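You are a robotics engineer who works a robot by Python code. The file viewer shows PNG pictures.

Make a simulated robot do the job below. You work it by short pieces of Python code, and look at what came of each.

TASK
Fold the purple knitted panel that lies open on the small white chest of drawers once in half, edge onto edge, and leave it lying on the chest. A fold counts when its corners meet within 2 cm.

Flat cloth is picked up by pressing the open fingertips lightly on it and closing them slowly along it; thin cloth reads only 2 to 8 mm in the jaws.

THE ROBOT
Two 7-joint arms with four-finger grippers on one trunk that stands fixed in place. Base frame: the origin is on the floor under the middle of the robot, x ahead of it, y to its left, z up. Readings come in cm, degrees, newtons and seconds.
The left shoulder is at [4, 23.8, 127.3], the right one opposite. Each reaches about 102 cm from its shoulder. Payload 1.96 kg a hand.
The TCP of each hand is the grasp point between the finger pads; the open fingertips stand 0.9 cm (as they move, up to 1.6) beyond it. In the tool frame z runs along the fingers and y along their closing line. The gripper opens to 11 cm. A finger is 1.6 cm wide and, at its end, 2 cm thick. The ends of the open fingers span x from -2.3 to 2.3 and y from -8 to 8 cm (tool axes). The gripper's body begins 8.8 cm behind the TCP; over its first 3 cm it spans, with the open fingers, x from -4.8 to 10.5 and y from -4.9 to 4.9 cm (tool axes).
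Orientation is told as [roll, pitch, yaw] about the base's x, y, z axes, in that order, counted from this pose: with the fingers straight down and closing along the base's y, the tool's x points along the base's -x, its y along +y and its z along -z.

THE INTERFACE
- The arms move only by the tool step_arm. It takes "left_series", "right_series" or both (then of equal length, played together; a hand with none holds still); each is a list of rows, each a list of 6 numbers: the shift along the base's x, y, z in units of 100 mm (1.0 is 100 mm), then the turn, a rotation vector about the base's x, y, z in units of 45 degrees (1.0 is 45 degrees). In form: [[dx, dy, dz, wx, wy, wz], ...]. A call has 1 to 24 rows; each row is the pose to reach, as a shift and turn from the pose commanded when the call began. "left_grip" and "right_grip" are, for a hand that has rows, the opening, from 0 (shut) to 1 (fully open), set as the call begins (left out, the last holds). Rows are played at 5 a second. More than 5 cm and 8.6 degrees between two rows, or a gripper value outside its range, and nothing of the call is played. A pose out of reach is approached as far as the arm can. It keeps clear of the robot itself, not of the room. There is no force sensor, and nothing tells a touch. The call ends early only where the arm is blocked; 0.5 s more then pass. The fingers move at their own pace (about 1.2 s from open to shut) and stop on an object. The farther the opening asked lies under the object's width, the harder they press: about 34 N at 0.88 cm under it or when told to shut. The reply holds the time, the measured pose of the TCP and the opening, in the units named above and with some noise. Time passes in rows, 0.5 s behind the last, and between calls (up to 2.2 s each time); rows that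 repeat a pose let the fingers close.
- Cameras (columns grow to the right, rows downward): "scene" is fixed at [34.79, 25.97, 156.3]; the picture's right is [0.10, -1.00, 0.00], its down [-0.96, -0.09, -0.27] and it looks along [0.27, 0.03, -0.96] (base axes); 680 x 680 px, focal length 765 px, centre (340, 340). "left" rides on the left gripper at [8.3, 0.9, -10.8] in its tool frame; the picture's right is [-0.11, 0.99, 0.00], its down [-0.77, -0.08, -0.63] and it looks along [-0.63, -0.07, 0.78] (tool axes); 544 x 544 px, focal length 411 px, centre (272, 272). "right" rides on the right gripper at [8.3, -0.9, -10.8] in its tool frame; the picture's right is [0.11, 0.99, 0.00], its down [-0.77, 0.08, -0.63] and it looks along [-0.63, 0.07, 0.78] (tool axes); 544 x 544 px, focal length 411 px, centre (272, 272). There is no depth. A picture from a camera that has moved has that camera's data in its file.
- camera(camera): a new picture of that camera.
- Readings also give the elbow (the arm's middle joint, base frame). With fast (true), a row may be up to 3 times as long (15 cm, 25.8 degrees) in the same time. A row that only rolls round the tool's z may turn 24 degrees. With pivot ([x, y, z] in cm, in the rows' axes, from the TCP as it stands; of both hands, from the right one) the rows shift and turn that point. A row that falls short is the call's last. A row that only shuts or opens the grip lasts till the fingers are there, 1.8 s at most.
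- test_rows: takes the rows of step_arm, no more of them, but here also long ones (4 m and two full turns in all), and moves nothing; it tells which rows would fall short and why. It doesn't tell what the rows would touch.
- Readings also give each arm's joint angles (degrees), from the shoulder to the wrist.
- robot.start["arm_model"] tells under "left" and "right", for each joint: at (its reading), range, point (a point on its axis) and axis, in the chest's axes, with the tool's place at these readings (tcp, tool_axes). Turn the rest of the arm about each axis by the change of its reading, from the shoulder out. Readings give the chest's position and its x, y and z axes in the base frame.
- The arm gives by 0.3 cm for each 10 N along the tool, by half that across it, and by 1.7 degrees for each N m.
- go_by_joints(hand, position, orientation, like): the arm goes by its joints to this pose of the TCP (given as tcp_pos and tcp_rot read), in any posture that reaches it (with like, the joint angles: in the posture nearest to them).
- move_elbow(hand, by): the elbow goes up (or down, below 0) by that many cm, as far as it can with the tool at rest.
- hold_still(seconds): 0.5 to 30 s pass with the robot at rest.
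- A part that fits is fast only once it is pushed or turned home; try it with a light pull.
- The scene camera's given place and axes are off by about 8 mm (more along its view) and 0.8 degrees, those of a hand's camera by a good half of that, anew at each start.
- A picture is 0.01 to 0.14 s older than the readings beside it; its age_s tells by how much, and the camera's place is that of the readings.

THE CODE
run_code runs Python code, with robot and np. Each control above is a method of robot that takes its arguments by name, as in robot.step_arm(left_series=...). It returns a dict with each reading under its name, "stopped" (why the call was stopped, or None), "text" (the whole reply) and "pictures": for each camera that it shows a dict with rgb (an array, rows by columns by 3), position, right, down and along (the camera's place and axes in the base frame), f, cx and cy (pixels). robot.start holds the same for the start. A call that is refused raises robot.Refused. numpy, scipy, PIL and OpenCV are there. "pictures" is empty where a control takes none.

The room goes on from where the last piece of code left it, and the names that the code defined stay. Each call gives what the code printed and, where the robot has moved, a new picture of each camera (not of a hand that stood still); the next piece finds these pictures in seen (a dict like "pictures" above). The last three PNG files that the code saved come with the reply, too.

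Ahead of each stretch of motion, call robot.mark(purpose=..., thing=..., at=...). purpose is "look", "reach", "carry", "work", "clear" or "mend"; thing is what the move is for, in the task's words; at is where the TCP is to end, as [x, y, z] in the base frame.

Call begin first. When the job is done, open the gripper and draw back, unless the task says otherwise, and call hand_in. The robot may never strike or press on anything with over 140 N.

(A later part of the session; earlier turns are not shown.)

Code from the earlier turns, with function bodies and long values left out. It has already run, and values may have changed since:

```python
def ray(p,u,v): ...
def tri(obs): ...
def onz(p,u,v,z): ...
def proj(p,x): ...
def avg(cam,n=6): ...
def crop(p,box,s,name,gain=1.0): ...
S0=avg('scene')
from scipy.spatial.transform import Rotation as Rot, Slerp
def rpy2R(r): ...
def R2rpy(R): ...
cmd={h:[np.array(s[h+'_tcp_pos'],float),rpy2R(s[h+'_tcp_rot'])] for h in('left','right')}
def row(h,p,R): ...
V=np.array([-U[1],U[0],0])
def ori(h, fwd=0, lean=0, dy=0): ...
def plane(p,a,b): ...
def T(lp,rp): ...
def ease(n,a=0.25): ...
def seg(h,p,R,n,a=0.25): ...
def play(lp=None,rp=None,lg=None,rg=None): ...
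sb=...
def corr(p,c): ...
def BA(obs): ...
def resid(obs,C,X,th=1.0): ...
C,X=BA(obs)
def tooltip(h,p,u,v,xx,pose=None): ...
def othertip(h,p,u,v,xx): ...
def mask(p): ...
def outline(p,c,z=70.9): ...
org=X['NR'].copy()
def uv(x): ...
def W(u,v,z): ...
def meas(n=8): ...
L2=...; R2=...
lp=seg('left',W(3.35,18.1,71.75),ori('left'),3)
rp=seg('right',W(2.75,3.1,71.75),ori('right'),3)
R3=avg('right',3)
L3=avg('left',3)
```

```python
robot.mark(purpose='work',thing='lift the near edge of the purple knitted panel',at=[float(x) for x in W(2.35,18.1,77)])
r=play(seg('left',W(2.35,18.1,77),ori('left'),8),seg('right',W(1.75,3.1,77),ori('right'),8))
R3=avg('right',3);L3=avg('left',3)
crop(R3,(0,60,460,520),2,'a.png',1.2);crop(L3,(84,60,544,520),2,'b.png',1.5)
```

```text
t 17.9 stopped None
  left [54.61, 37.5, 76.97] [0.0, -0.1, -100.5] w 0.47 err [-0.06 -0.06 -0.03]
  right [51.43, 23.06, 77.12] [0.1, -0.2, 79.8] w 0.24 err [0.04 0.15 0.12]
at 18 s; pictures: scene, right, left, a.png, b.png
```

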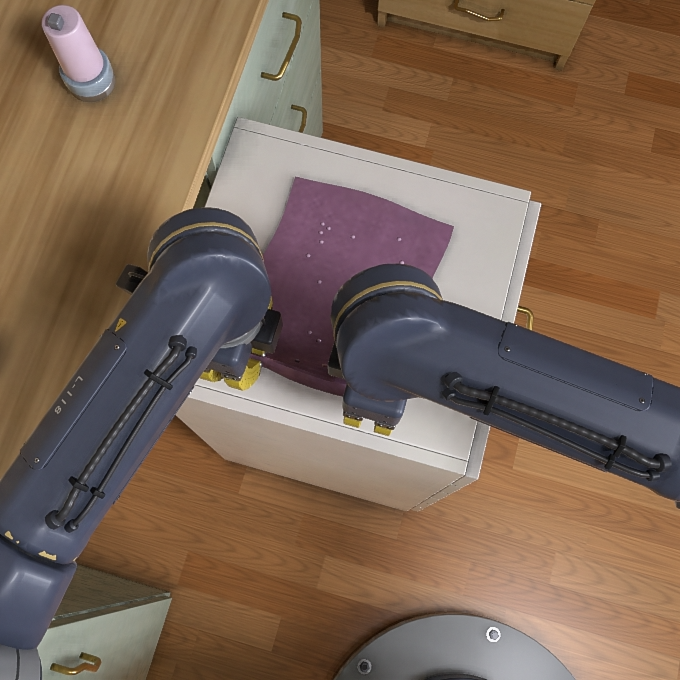

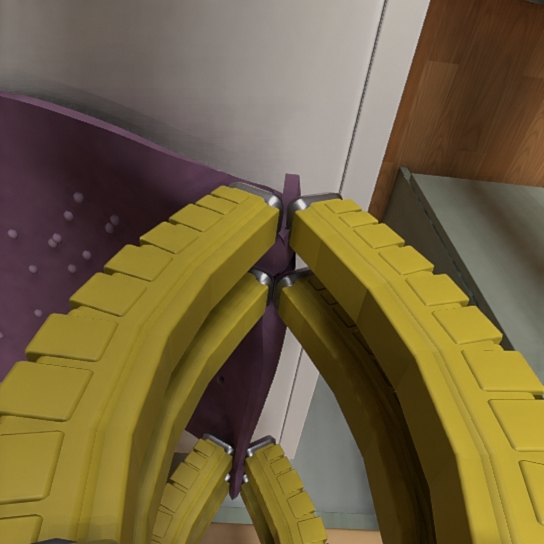

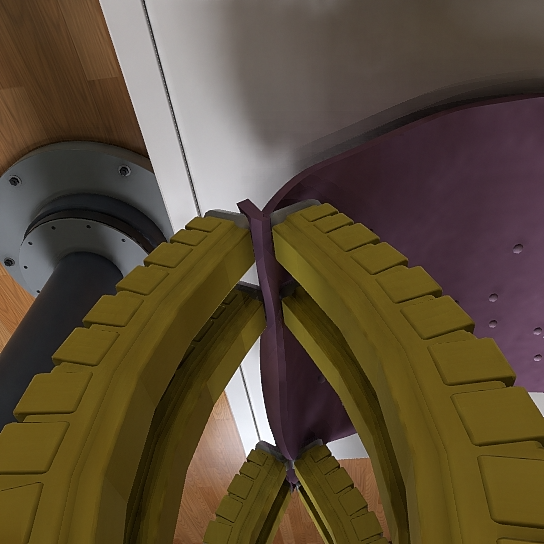

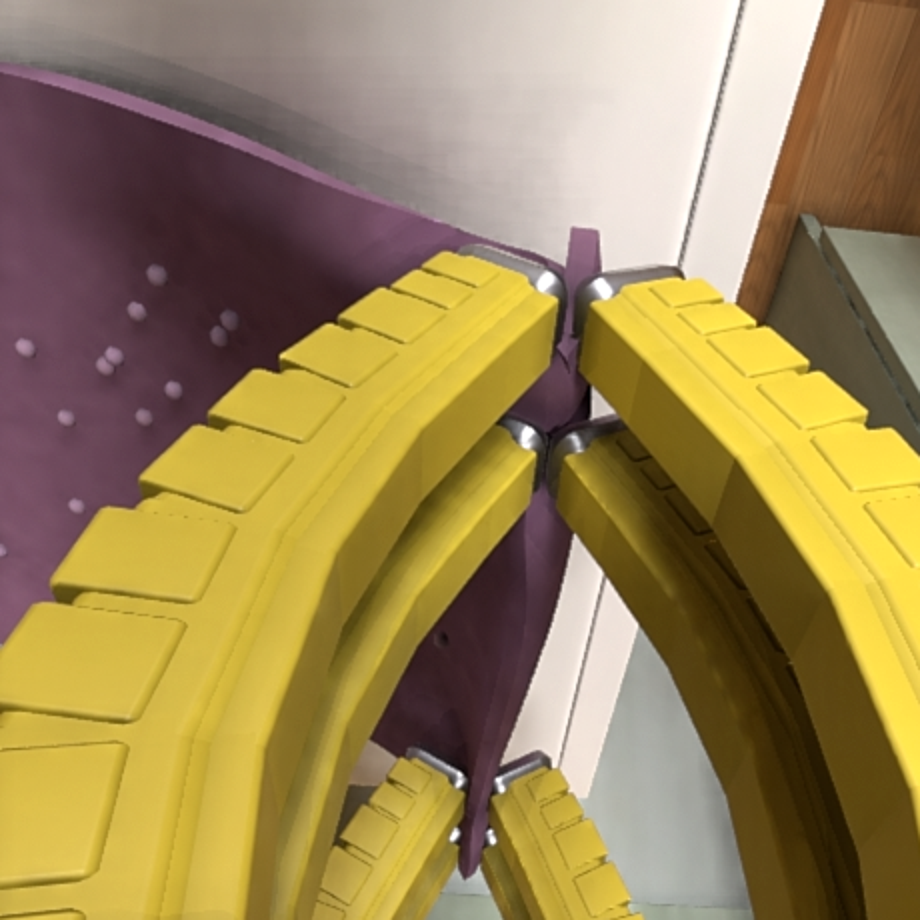

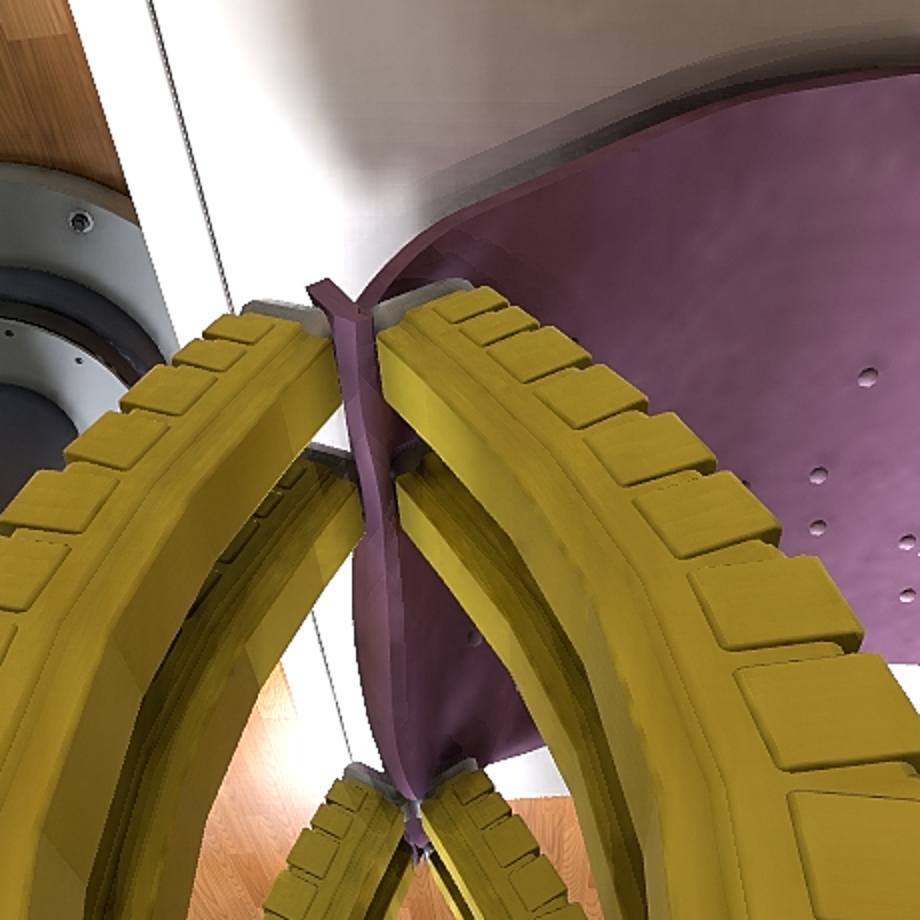

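```python
def farcorners(p):
    o=uv(outline(p,'scene'))
    a=o[np.argmax(o[:,0]+o[:,1])];b=o[np.argmax(o[:,0]-o[:,1])];return a,b
print(farcorners(S0),farcorners(seen['scene']))
lp=seg('left',W(-1.2,18.1,83),ori('left'),9);rp=seg('right',W(-1.8,3.1,83),ori('right',0,4),9)
t=T(lp,rp);print(t)
if t.startswith('every'):
    robot.mark(purpose='work',thing='lift the near edge of the purple knitted panel',at=[float(x) for x in W(-1.2,18.1,83)])
    r=play(lp,rp)
    print(farcorners(avg('scene',2)))
```

```text
(array([29.94, 20.09]), array([29.27,  0.2 ])) (array([26.47, 19.81]), array([25.52, -0.09]))
every row is in reach
t 20.1 stopped None
  left [51.18, 38.2, 83.08] [0.0, 0.0, -100.4] w 0.47 err [0.01 0.   0.08]
  right [48.02, 23.69, 83.01] [0.2, -3.7, 79.8] w 0.24 err [0.12 0.15 0.01]
(array([18.84, 19.98]), array([17.92, -0.02]))
at 20 s; pictures: scene, right, left
```

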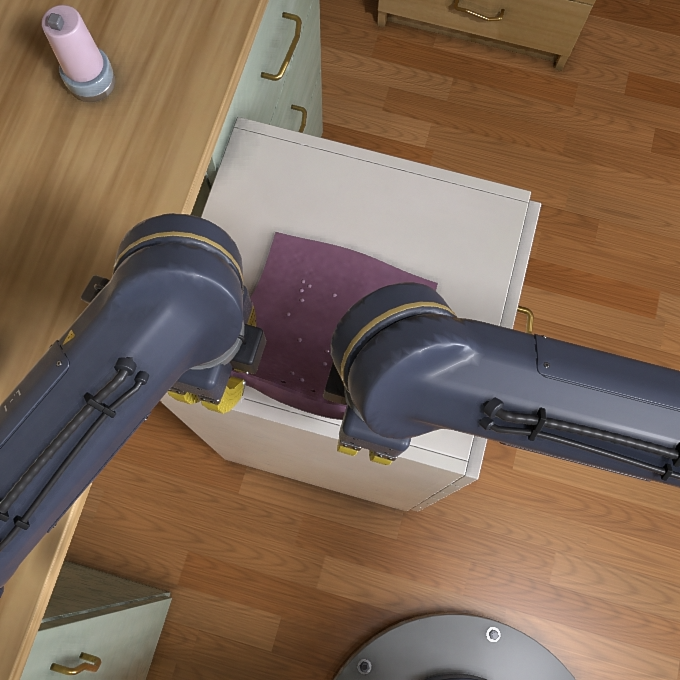

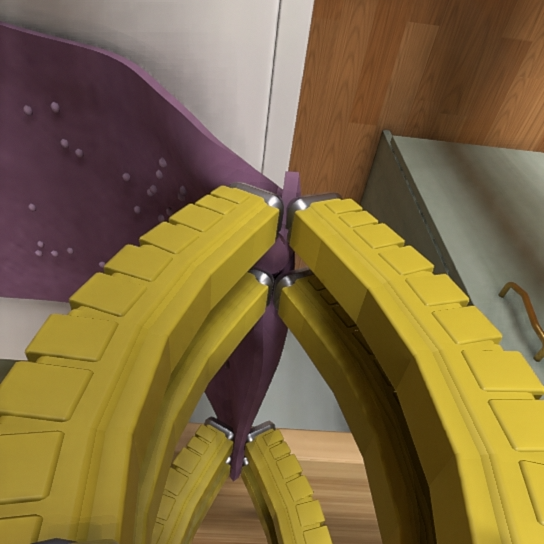

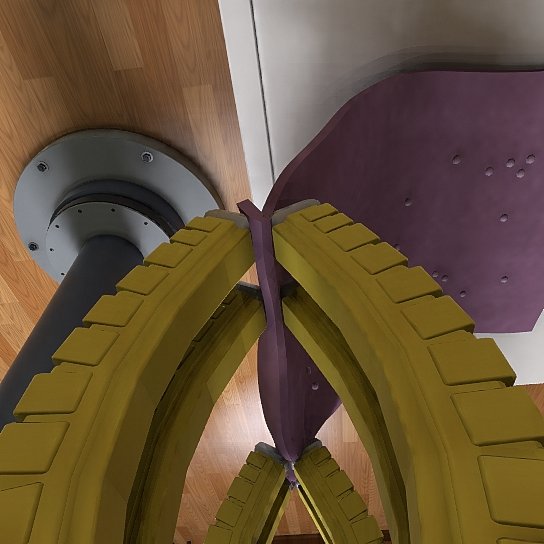

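```python
from scipy.interpolate import PchipInterpolator
def curve(h,pts,R,n,a=0.25):
    p0,Ra=cmd[h];Pn=np.array([p0]+list(pts));d=np.r_[0,np.cumsum(np.linalg.norm(np.diff(Pn,axis=0),axis=1))];d/=d[-1]
    f=PchipInterpolator(d,Pn);sl=Slerp([0,1],Rot.from_matrix([Ra,R]))
    return [(f(t),sl(min(t,1)).as_matrix()) for t in ease(n,a)]
way=[(2.5,82.9),(6,81.5),(9,79.2),(12,75.8)]
lp=curve('left',[W(u,18.1,z) for u,z in way],ori('left',-8),16)
rp=curve('right',[W(u-0.7,3.1,z) for u,z in way],ori('right',0,14),16)
t=T(lp,rp);print(t)
for f in(-8,-15,-20):
  print(f,T([lp[7],lp[-1],(W(15,18.1,72.8),ori('left',f))],[rp[7],rp[-1],(W(14.3,3.1,72.8),ori('right',0,18))]))
if t.startswith('every'):
    robot.mark(purpose='work',thing='fold the purple knitted panel, near edge onto far edge',at=[float(x) for x in W(14.5,18.1,73)])
    r=play(lp,rp)
    R4=avg('right',3);L4=avg('left',3)
    crop(R4,(0,0,544,544),2,'a.png',1.2);crop(L4,(0,0,544,544),2,'b.png',1.5)
```

```text
every row is in reach
-8 every row is in reach
-15 every row is in reach
-20 every row is in reach
t 24.0 stopped None
  left [64.19, 35.8, 75.81] [-8.0, 0.2, -100.5] w 0.47 err [ 0.03 -0.04  0.01]
  right [60.79, 21.43, 75.85] [-0.2, -14.2, 79.6] w 0.24 err [0.   0.23 0.05]
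at 24 s; pictures: scene, right, left, a.png, b.png
```

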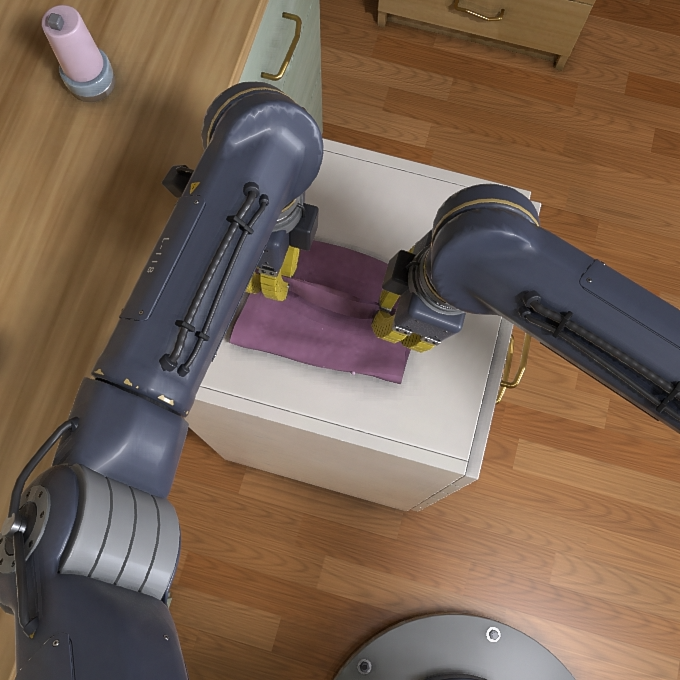

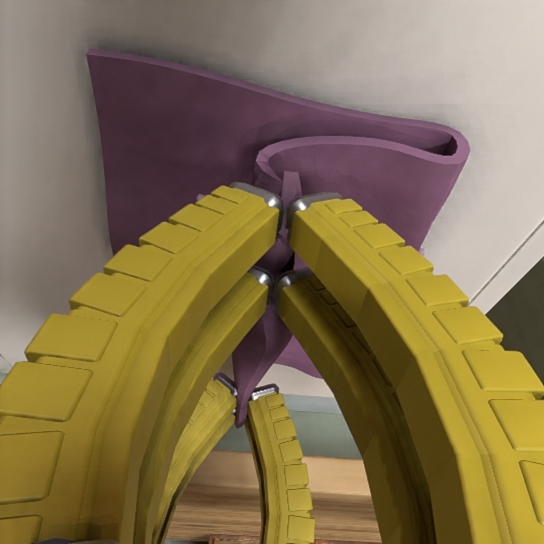

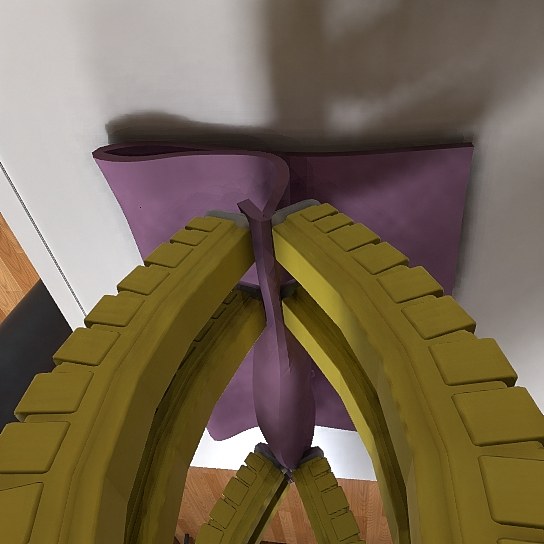

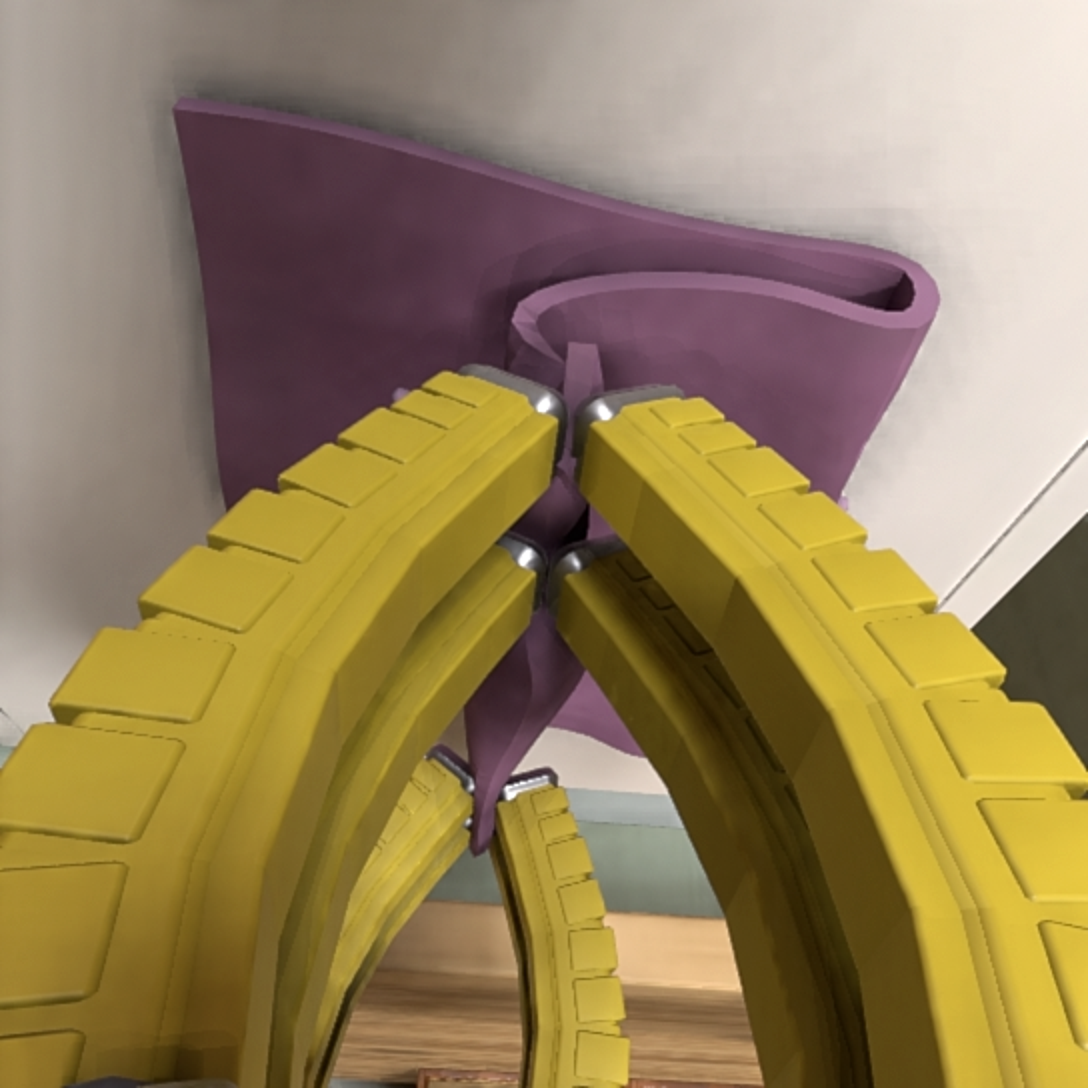

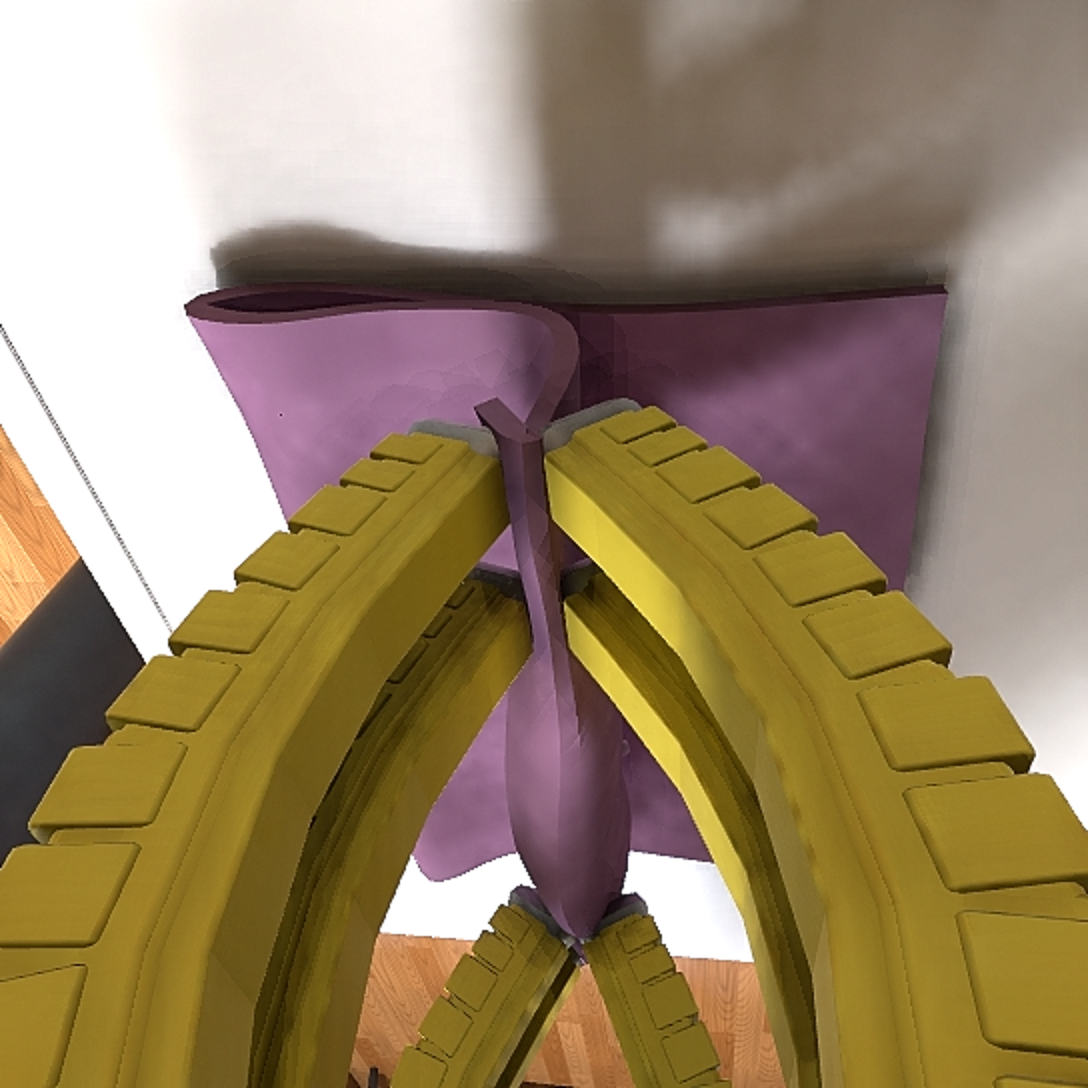

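```python
qR=corr(R4,C['right']);qL=corr(L4,C['left']);S4=avg('scene',3);qS=corr(S4,C['scene'])
print('R far',uv(onz(qR,175/2,110/2,70.93)),'L far',uv(onz(qL,945/2,294/2,70.93)))
for z in(71.0,71.3,71.6):
    print(z,'R fold',uv(onz(qR,940/2,297/2,z)),'L fold',uv(onz(qL,186/2,310/2,z)),'S',uv(onz(qS,401.5,383,z)),uv(onz(qS,230,341,z)))
x,e=tri([(qR,935/2,310/2),(qS,401.5,383)]);print(uv(x),x[2],e)
x,e=tri([(qL,186/2,312/2),(qS,230,341)]);print(uv(x),x[2],e)
x,e=tri([(qR,915/2,326/2),(qL,430/2,880/2)]);print(uv(x),x[2],e)
def onv(q,u,v,vv):
    o,d=ray(q,u,v);t=(vv-(o-org)@V)/(d@V);x=o+d*t;return np.r_[uv(x)[0],x[2]]
print('R bottom',[onv(qR,u/2,v/2,1.0) for u,v in[(600,203),(750,234),(860,252),(915,268),(926,300),(900,318),(800,294),(700,280),(600,284),(530,310),(535,340),(560,360)]])
crop(S4,(205,200,485,420),4,'a.png',1.2)
```

```text
R far [18.13 -0.04] L far [18.92 20.04]
71.0 R fold [4.39 1.65] L fold [ 3.75 20.57] S [5.17 0.86] [ 4.44 21.05]
71.3 R fold [4.57 1.46] L fold [ 3.95 20.69] S [5.1  0.87] [ 4.38 20.99]
71.6 R fold [4.74 1.26] L fold [ 4.16 20.81] S [5.03 0.88] [ 4.31 20.93]
[4.98 1.  ] 72.21515666591633 [0.14, 0.14]
[ 4.27 20.87] 71.80494029362812 [0.02, 0.02]
[5.61 1.03] 72.8913643438385 [0.02, 0.02]
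R bottom [array([10.97, 70.32]), array([ 8.23, 70.74]), array([ 6.2, 70.9]), array([ 5.24, 71.2 ]), array([ 5.27, 72.14]), array([ 5.87, 72.75]), array([ 7.55, 72.4 ]), array([ 9.27, 72.34]), array([10.97, 72.78]), array([12.08, 73.67]), array([11.97, 74.39]), array([11.58, 74.78])]
at 24 s; pictures: a.png
```

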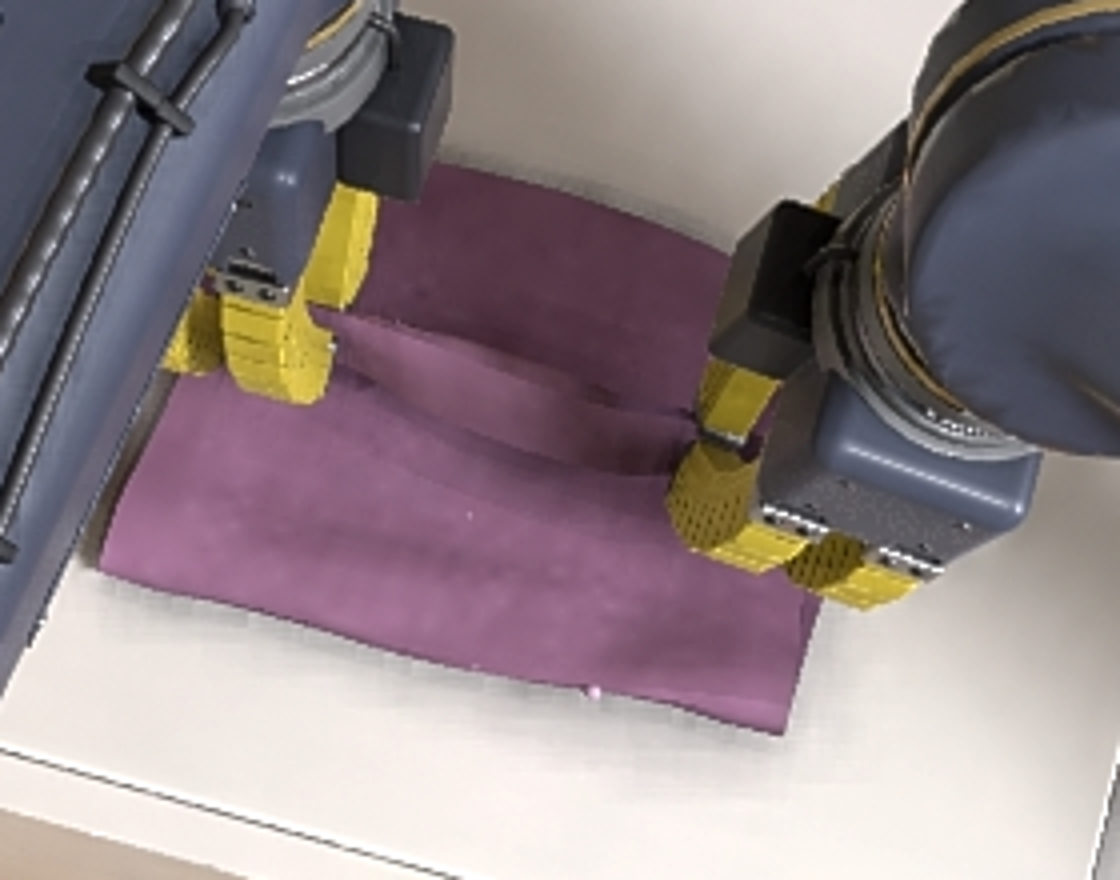

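```python
q0=corr(S0,C['scene'])
for k,(u,v) in sb.items():print(k,uv(onz(q0,205+u/4,135+v/4,70.9)),end='; ')
print()
for u,v in[(594,692),(476,665),(469,515)]:print(uv(onz(qS,205+u/4,200+v/4,71.5)))
o=uv(outline(S4,'scene',71.5))
for v in range(1,22,2):
    k=o[np.abs(o[:,1]-v)<.3]
    if len(k):print('v',v,k[:,0].min().round(2))
crop(R4,(220,100,490,290),4,'a.png',1.4);crop(L4,(70,90,340,260),4,'b.png',1.6);crop(L4,(190,330,370,500),6,'c.png',1.6)
```

```text
A [ 5.4  12.44]; B [5.59 9.37]; C [7.55 8.12]; D [7.74 5.36]; E [9.09 5.29]; F [ 9.37 16.65]; G [11.28 12.49]; H [10.5  11.23]; I [12.59  5.93]; J [12.98  6.64]; K [14.25  5.05]; L [15.    6.32]; M [14.43  8.62]; N [15.35  9.68]; O [15.75  7.74]; O2 [16.04  8.1 ]; P [17.9   7.79]; Q [17.39  9.98]; Rr [17.86 13.36]; T1 [20.64 15.64]; T2 [25.88  5.79]; T3 [24.47 11.2 ]; NL [ 0.61 20.3 ]; NR [-0.02  0.02]; FL [30.04 20.25]; FR [29.42  0.05]; 
[4.66 6.38]
[4.48 9.81]
[ 8.67 11.25]
v 1 4.9
v 3 4.88
v 5 4.84
v 7 4.57
v 9 4.37
v 11 4.23
v 13 4.2
v 15 4.27
v 17 4.23
v 19 4.06
v 21 4.18
at 24 s; pictures: a.png, b.png, c.png
```

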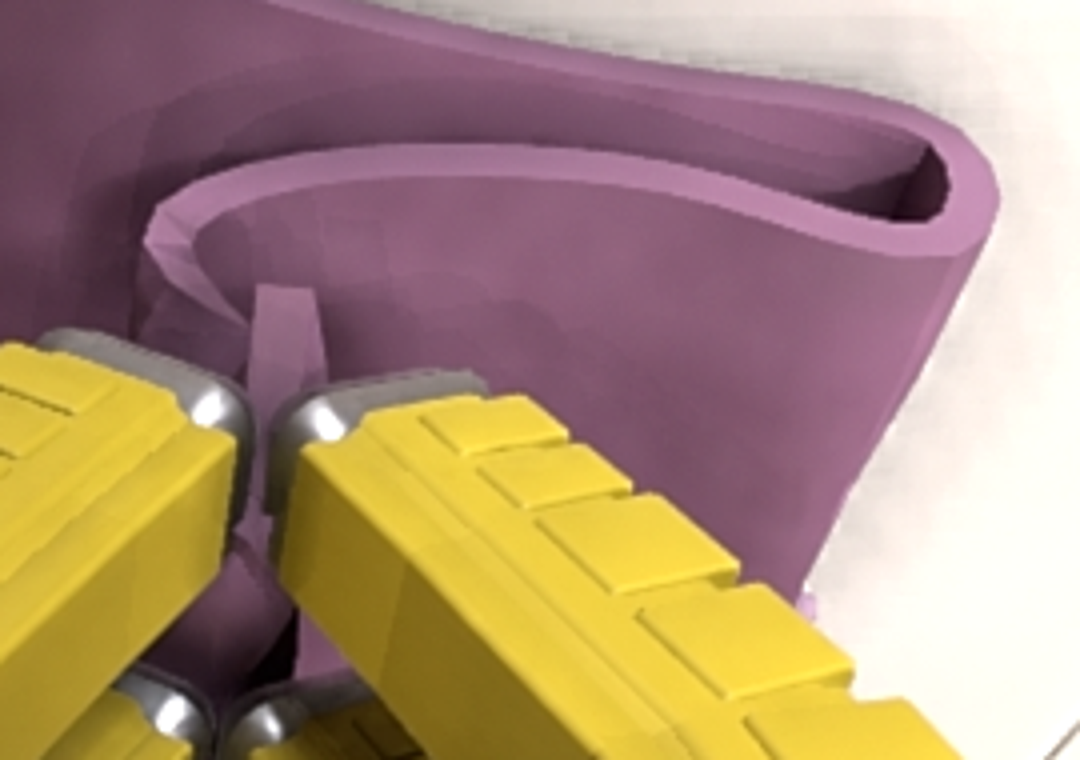

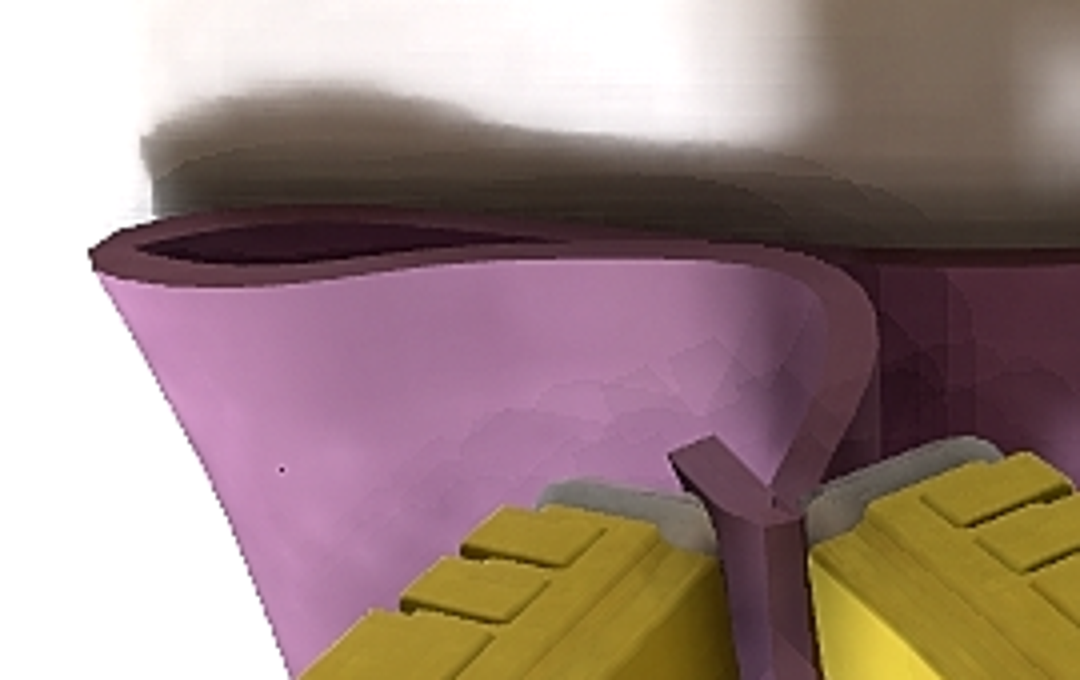

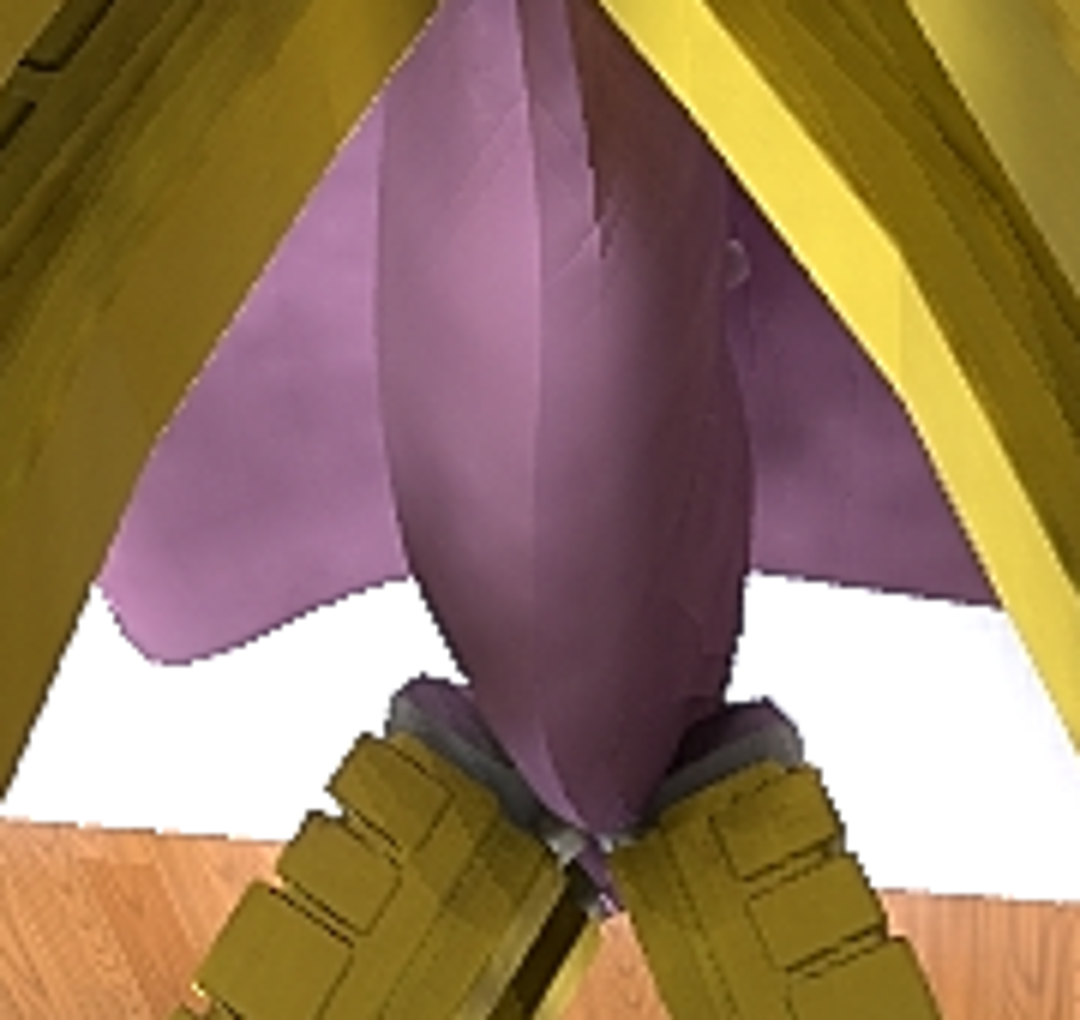

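```python
lp=curve('left',[W(9.6,17.9,78.9),W(8.6,17.7,79.8)],ori('left',-8),10)
rp=curve('right',[W(8.3,2.95,79.0),W(6.8,2.8,78.7)],ori('right',0,14),10)
t=T(lp,rp);print(t)
def look(tag=''):
    global R4,L4,S4,qR,qL,qS
    R4=avg('right',3);L4=avg('left',3);S4=avg('scene',3)
    qR=corr(R4,C['right']);qL=corr(L4,C['left']);qS=corr(S4,C['scene'])
    crop(R4,(0,0,544,544),2,'a.png',1.3);crop(L4,(0,0,544,544),2,'b.png',1.5);crop(S4,(205,200,485,420),4,'c.png',1.2)
    o=uv(outline(S4,'scene',71.5))
    print('fold',[(v,float(o[np.abs(o[:,1]-v)<.3][:,0].min().round(2))) for v in range(1,22,2) if (np.abs(o[:,1]-v)<.3).any()])
if t.startswith('every'):
    robot.mark(purpose='mend',thing='square the fold line of the purple knitted panel',at=[float(x) for x in W(6.8,2.8,78.7)])
    r=play(lp,rp);look()
```

```text
every row is in reach
t 26.4 stopped None
  left [60.75, 36.04, 79.84] [-8.0, 0.2, -100.5] w 0.47 err [ 0.01 -0.01  0.04]
  right [56.32, 21.95, 78.74] [0.0, -13.9, 79.5] w 0.24 err [0.01 0.24 0.04]
fold [(1, 3.92), (3, 3.86), (5, 3.85), (7, 3.71), (9, 3.77), (11, 3.93), (13, 4.06), (15, 4.13), (17, 4.1), (19, 3.92), (21, 3.92)]
at 26 s; pictures: scene, right, left, a.png, b.png, c.png
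```

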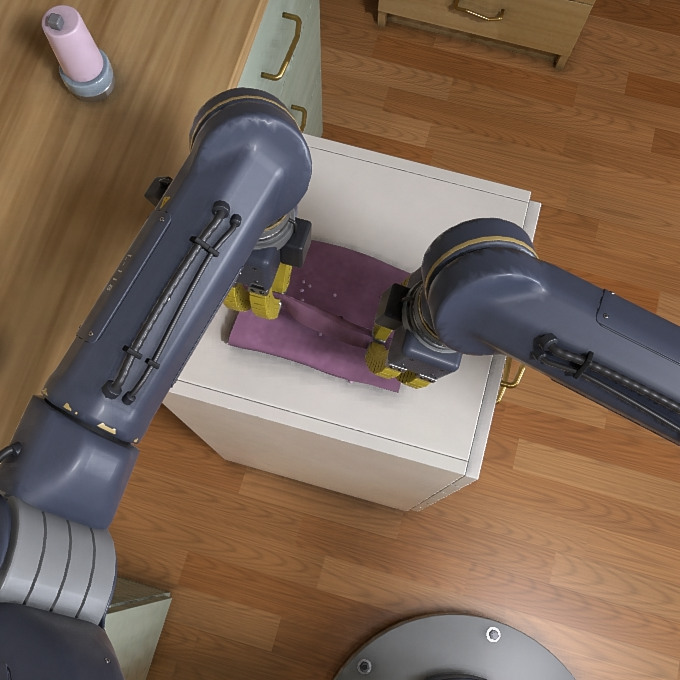

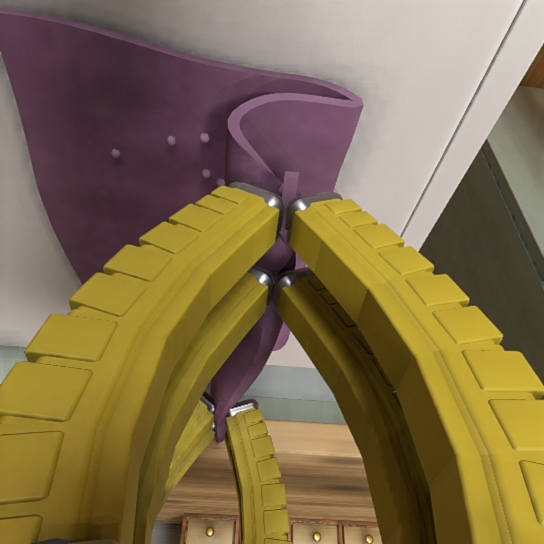

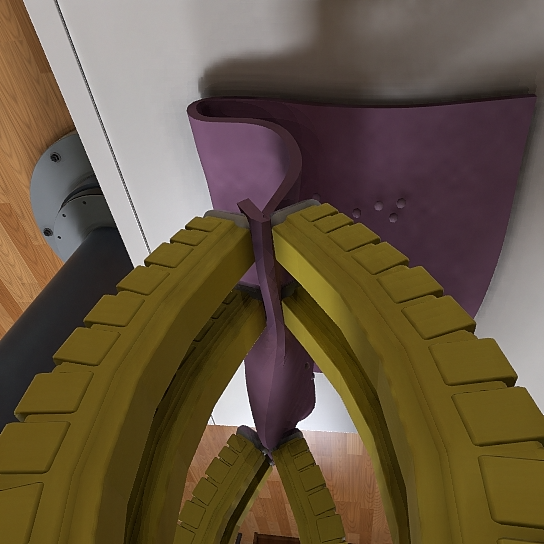

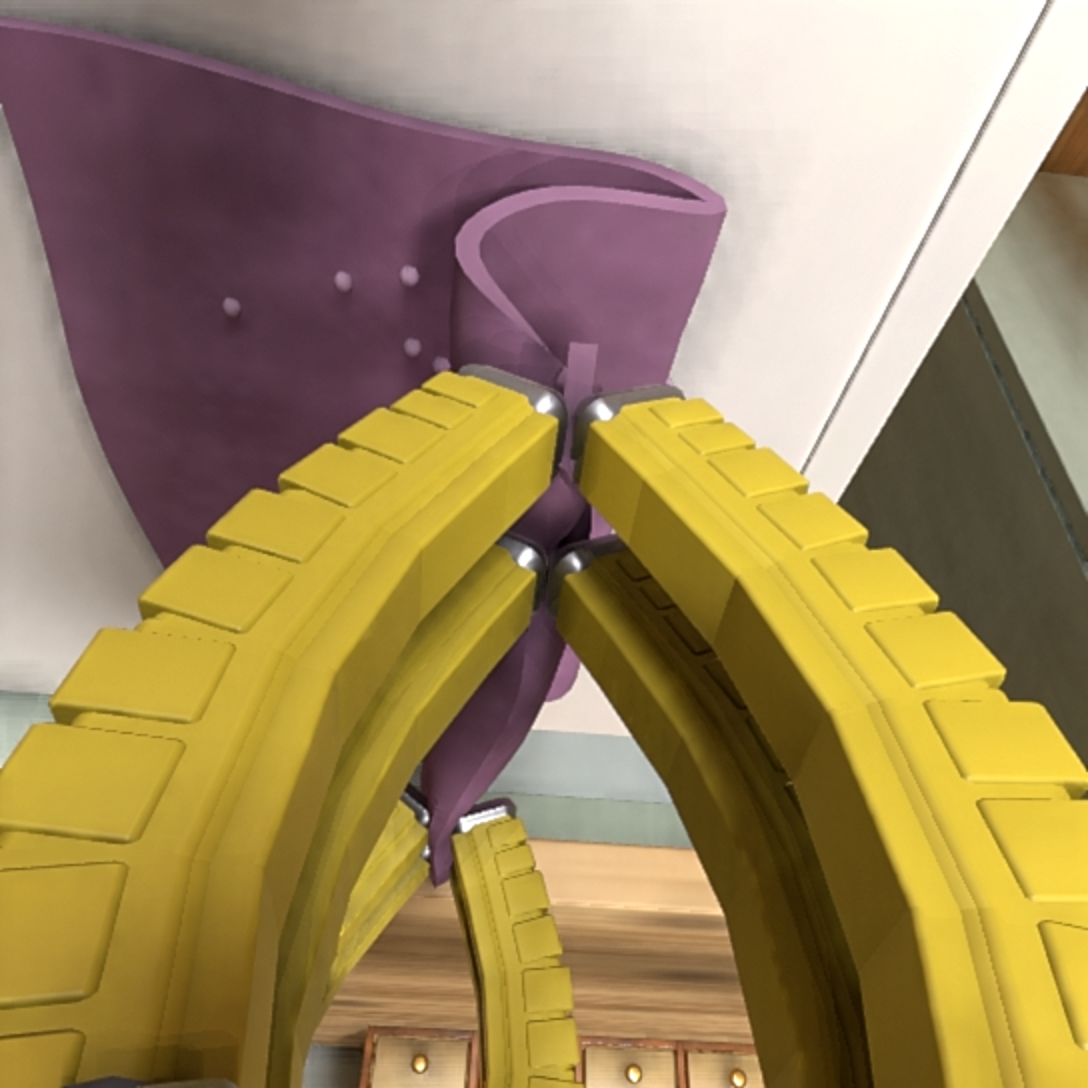

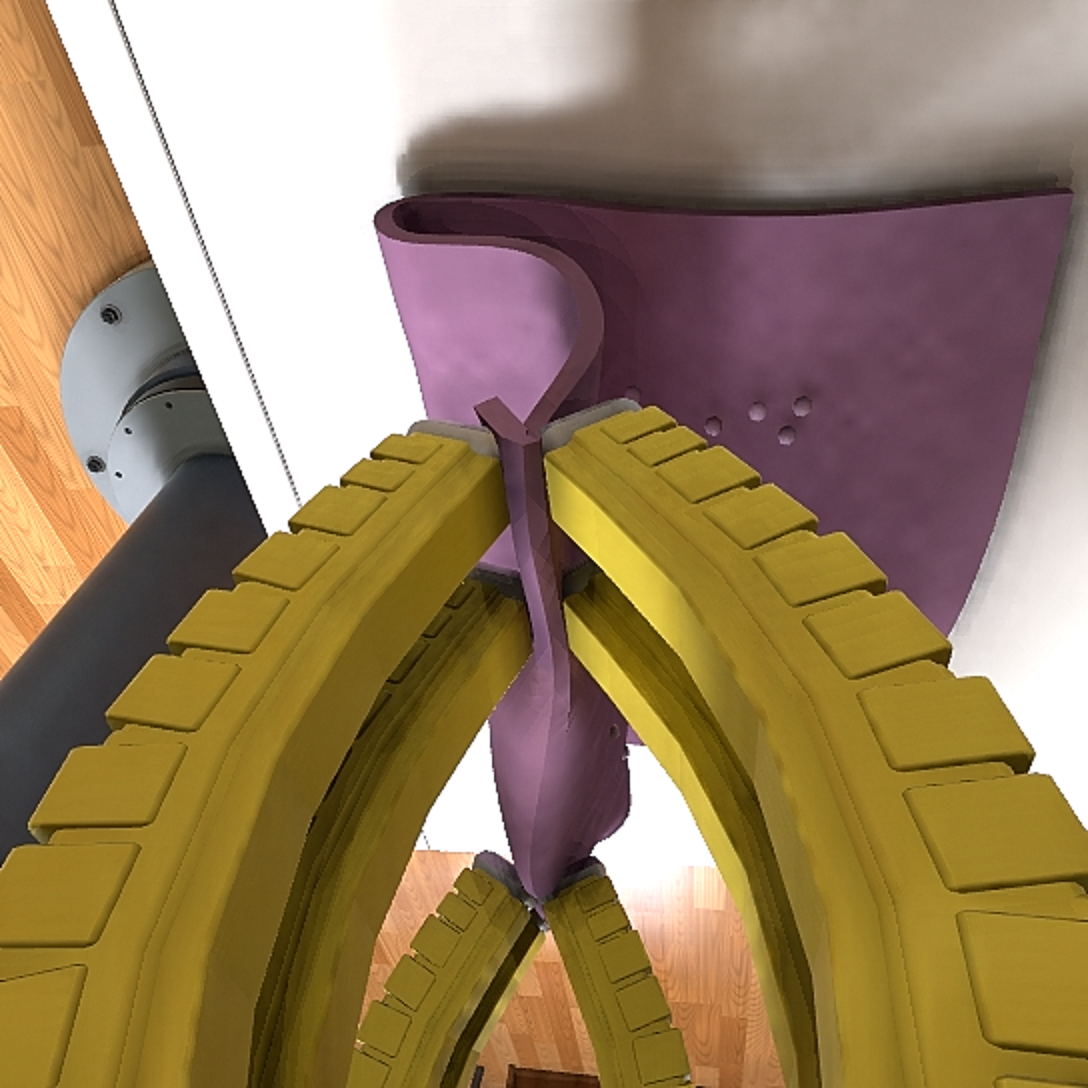

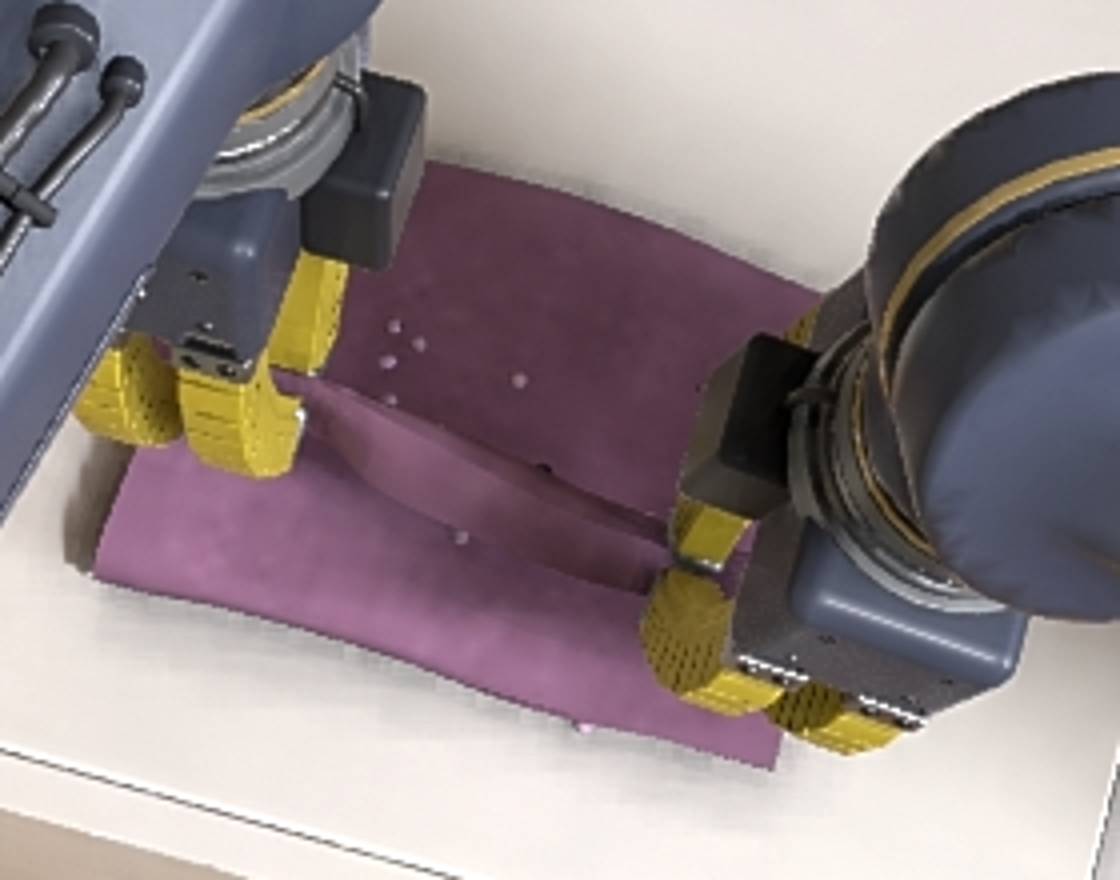

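```python
lp=curve('left',[W(12.0,17.7,76.5),W(15.2,17.7,73.4)],ori('left',-3),14)
rp=curve('right',[W(9.2,2.85,75.8),W(12.5,2.9,73.6)],ori('right',0,12),14)
t=T(lp,rp);print(t)
if t.startswith('every'):
    robot.mark(purpose='work',thing='fold the purple knitted panel, near edge onto far edge',at=[float(x) for x in W(15.2,17.7,73.4)])
    r=play(lp,rp);look()
```

```text
every row is in reach
t 29.6 stopped None
  left [67.23, 34.97, 73.41] [-3.0, 0.1, -100.5] w 0.52 err [-0.01  0.1   0.01]
  right [62.06, 20.92, 73.61] [0.0, -12.0, 79.7] w 0.24 err [0.13 0.13 0.01]
fold [(1, 4.65), (3, 4.62), (5, 4.55), (7, 4.46), (9, 4.4), (11, 4.28), (13, 4.29), (15, 4.35), (17, 4.39), (19, 4.49)]
at 30 s; pictures: scene, right, left, a.png, b.png, c.png
```

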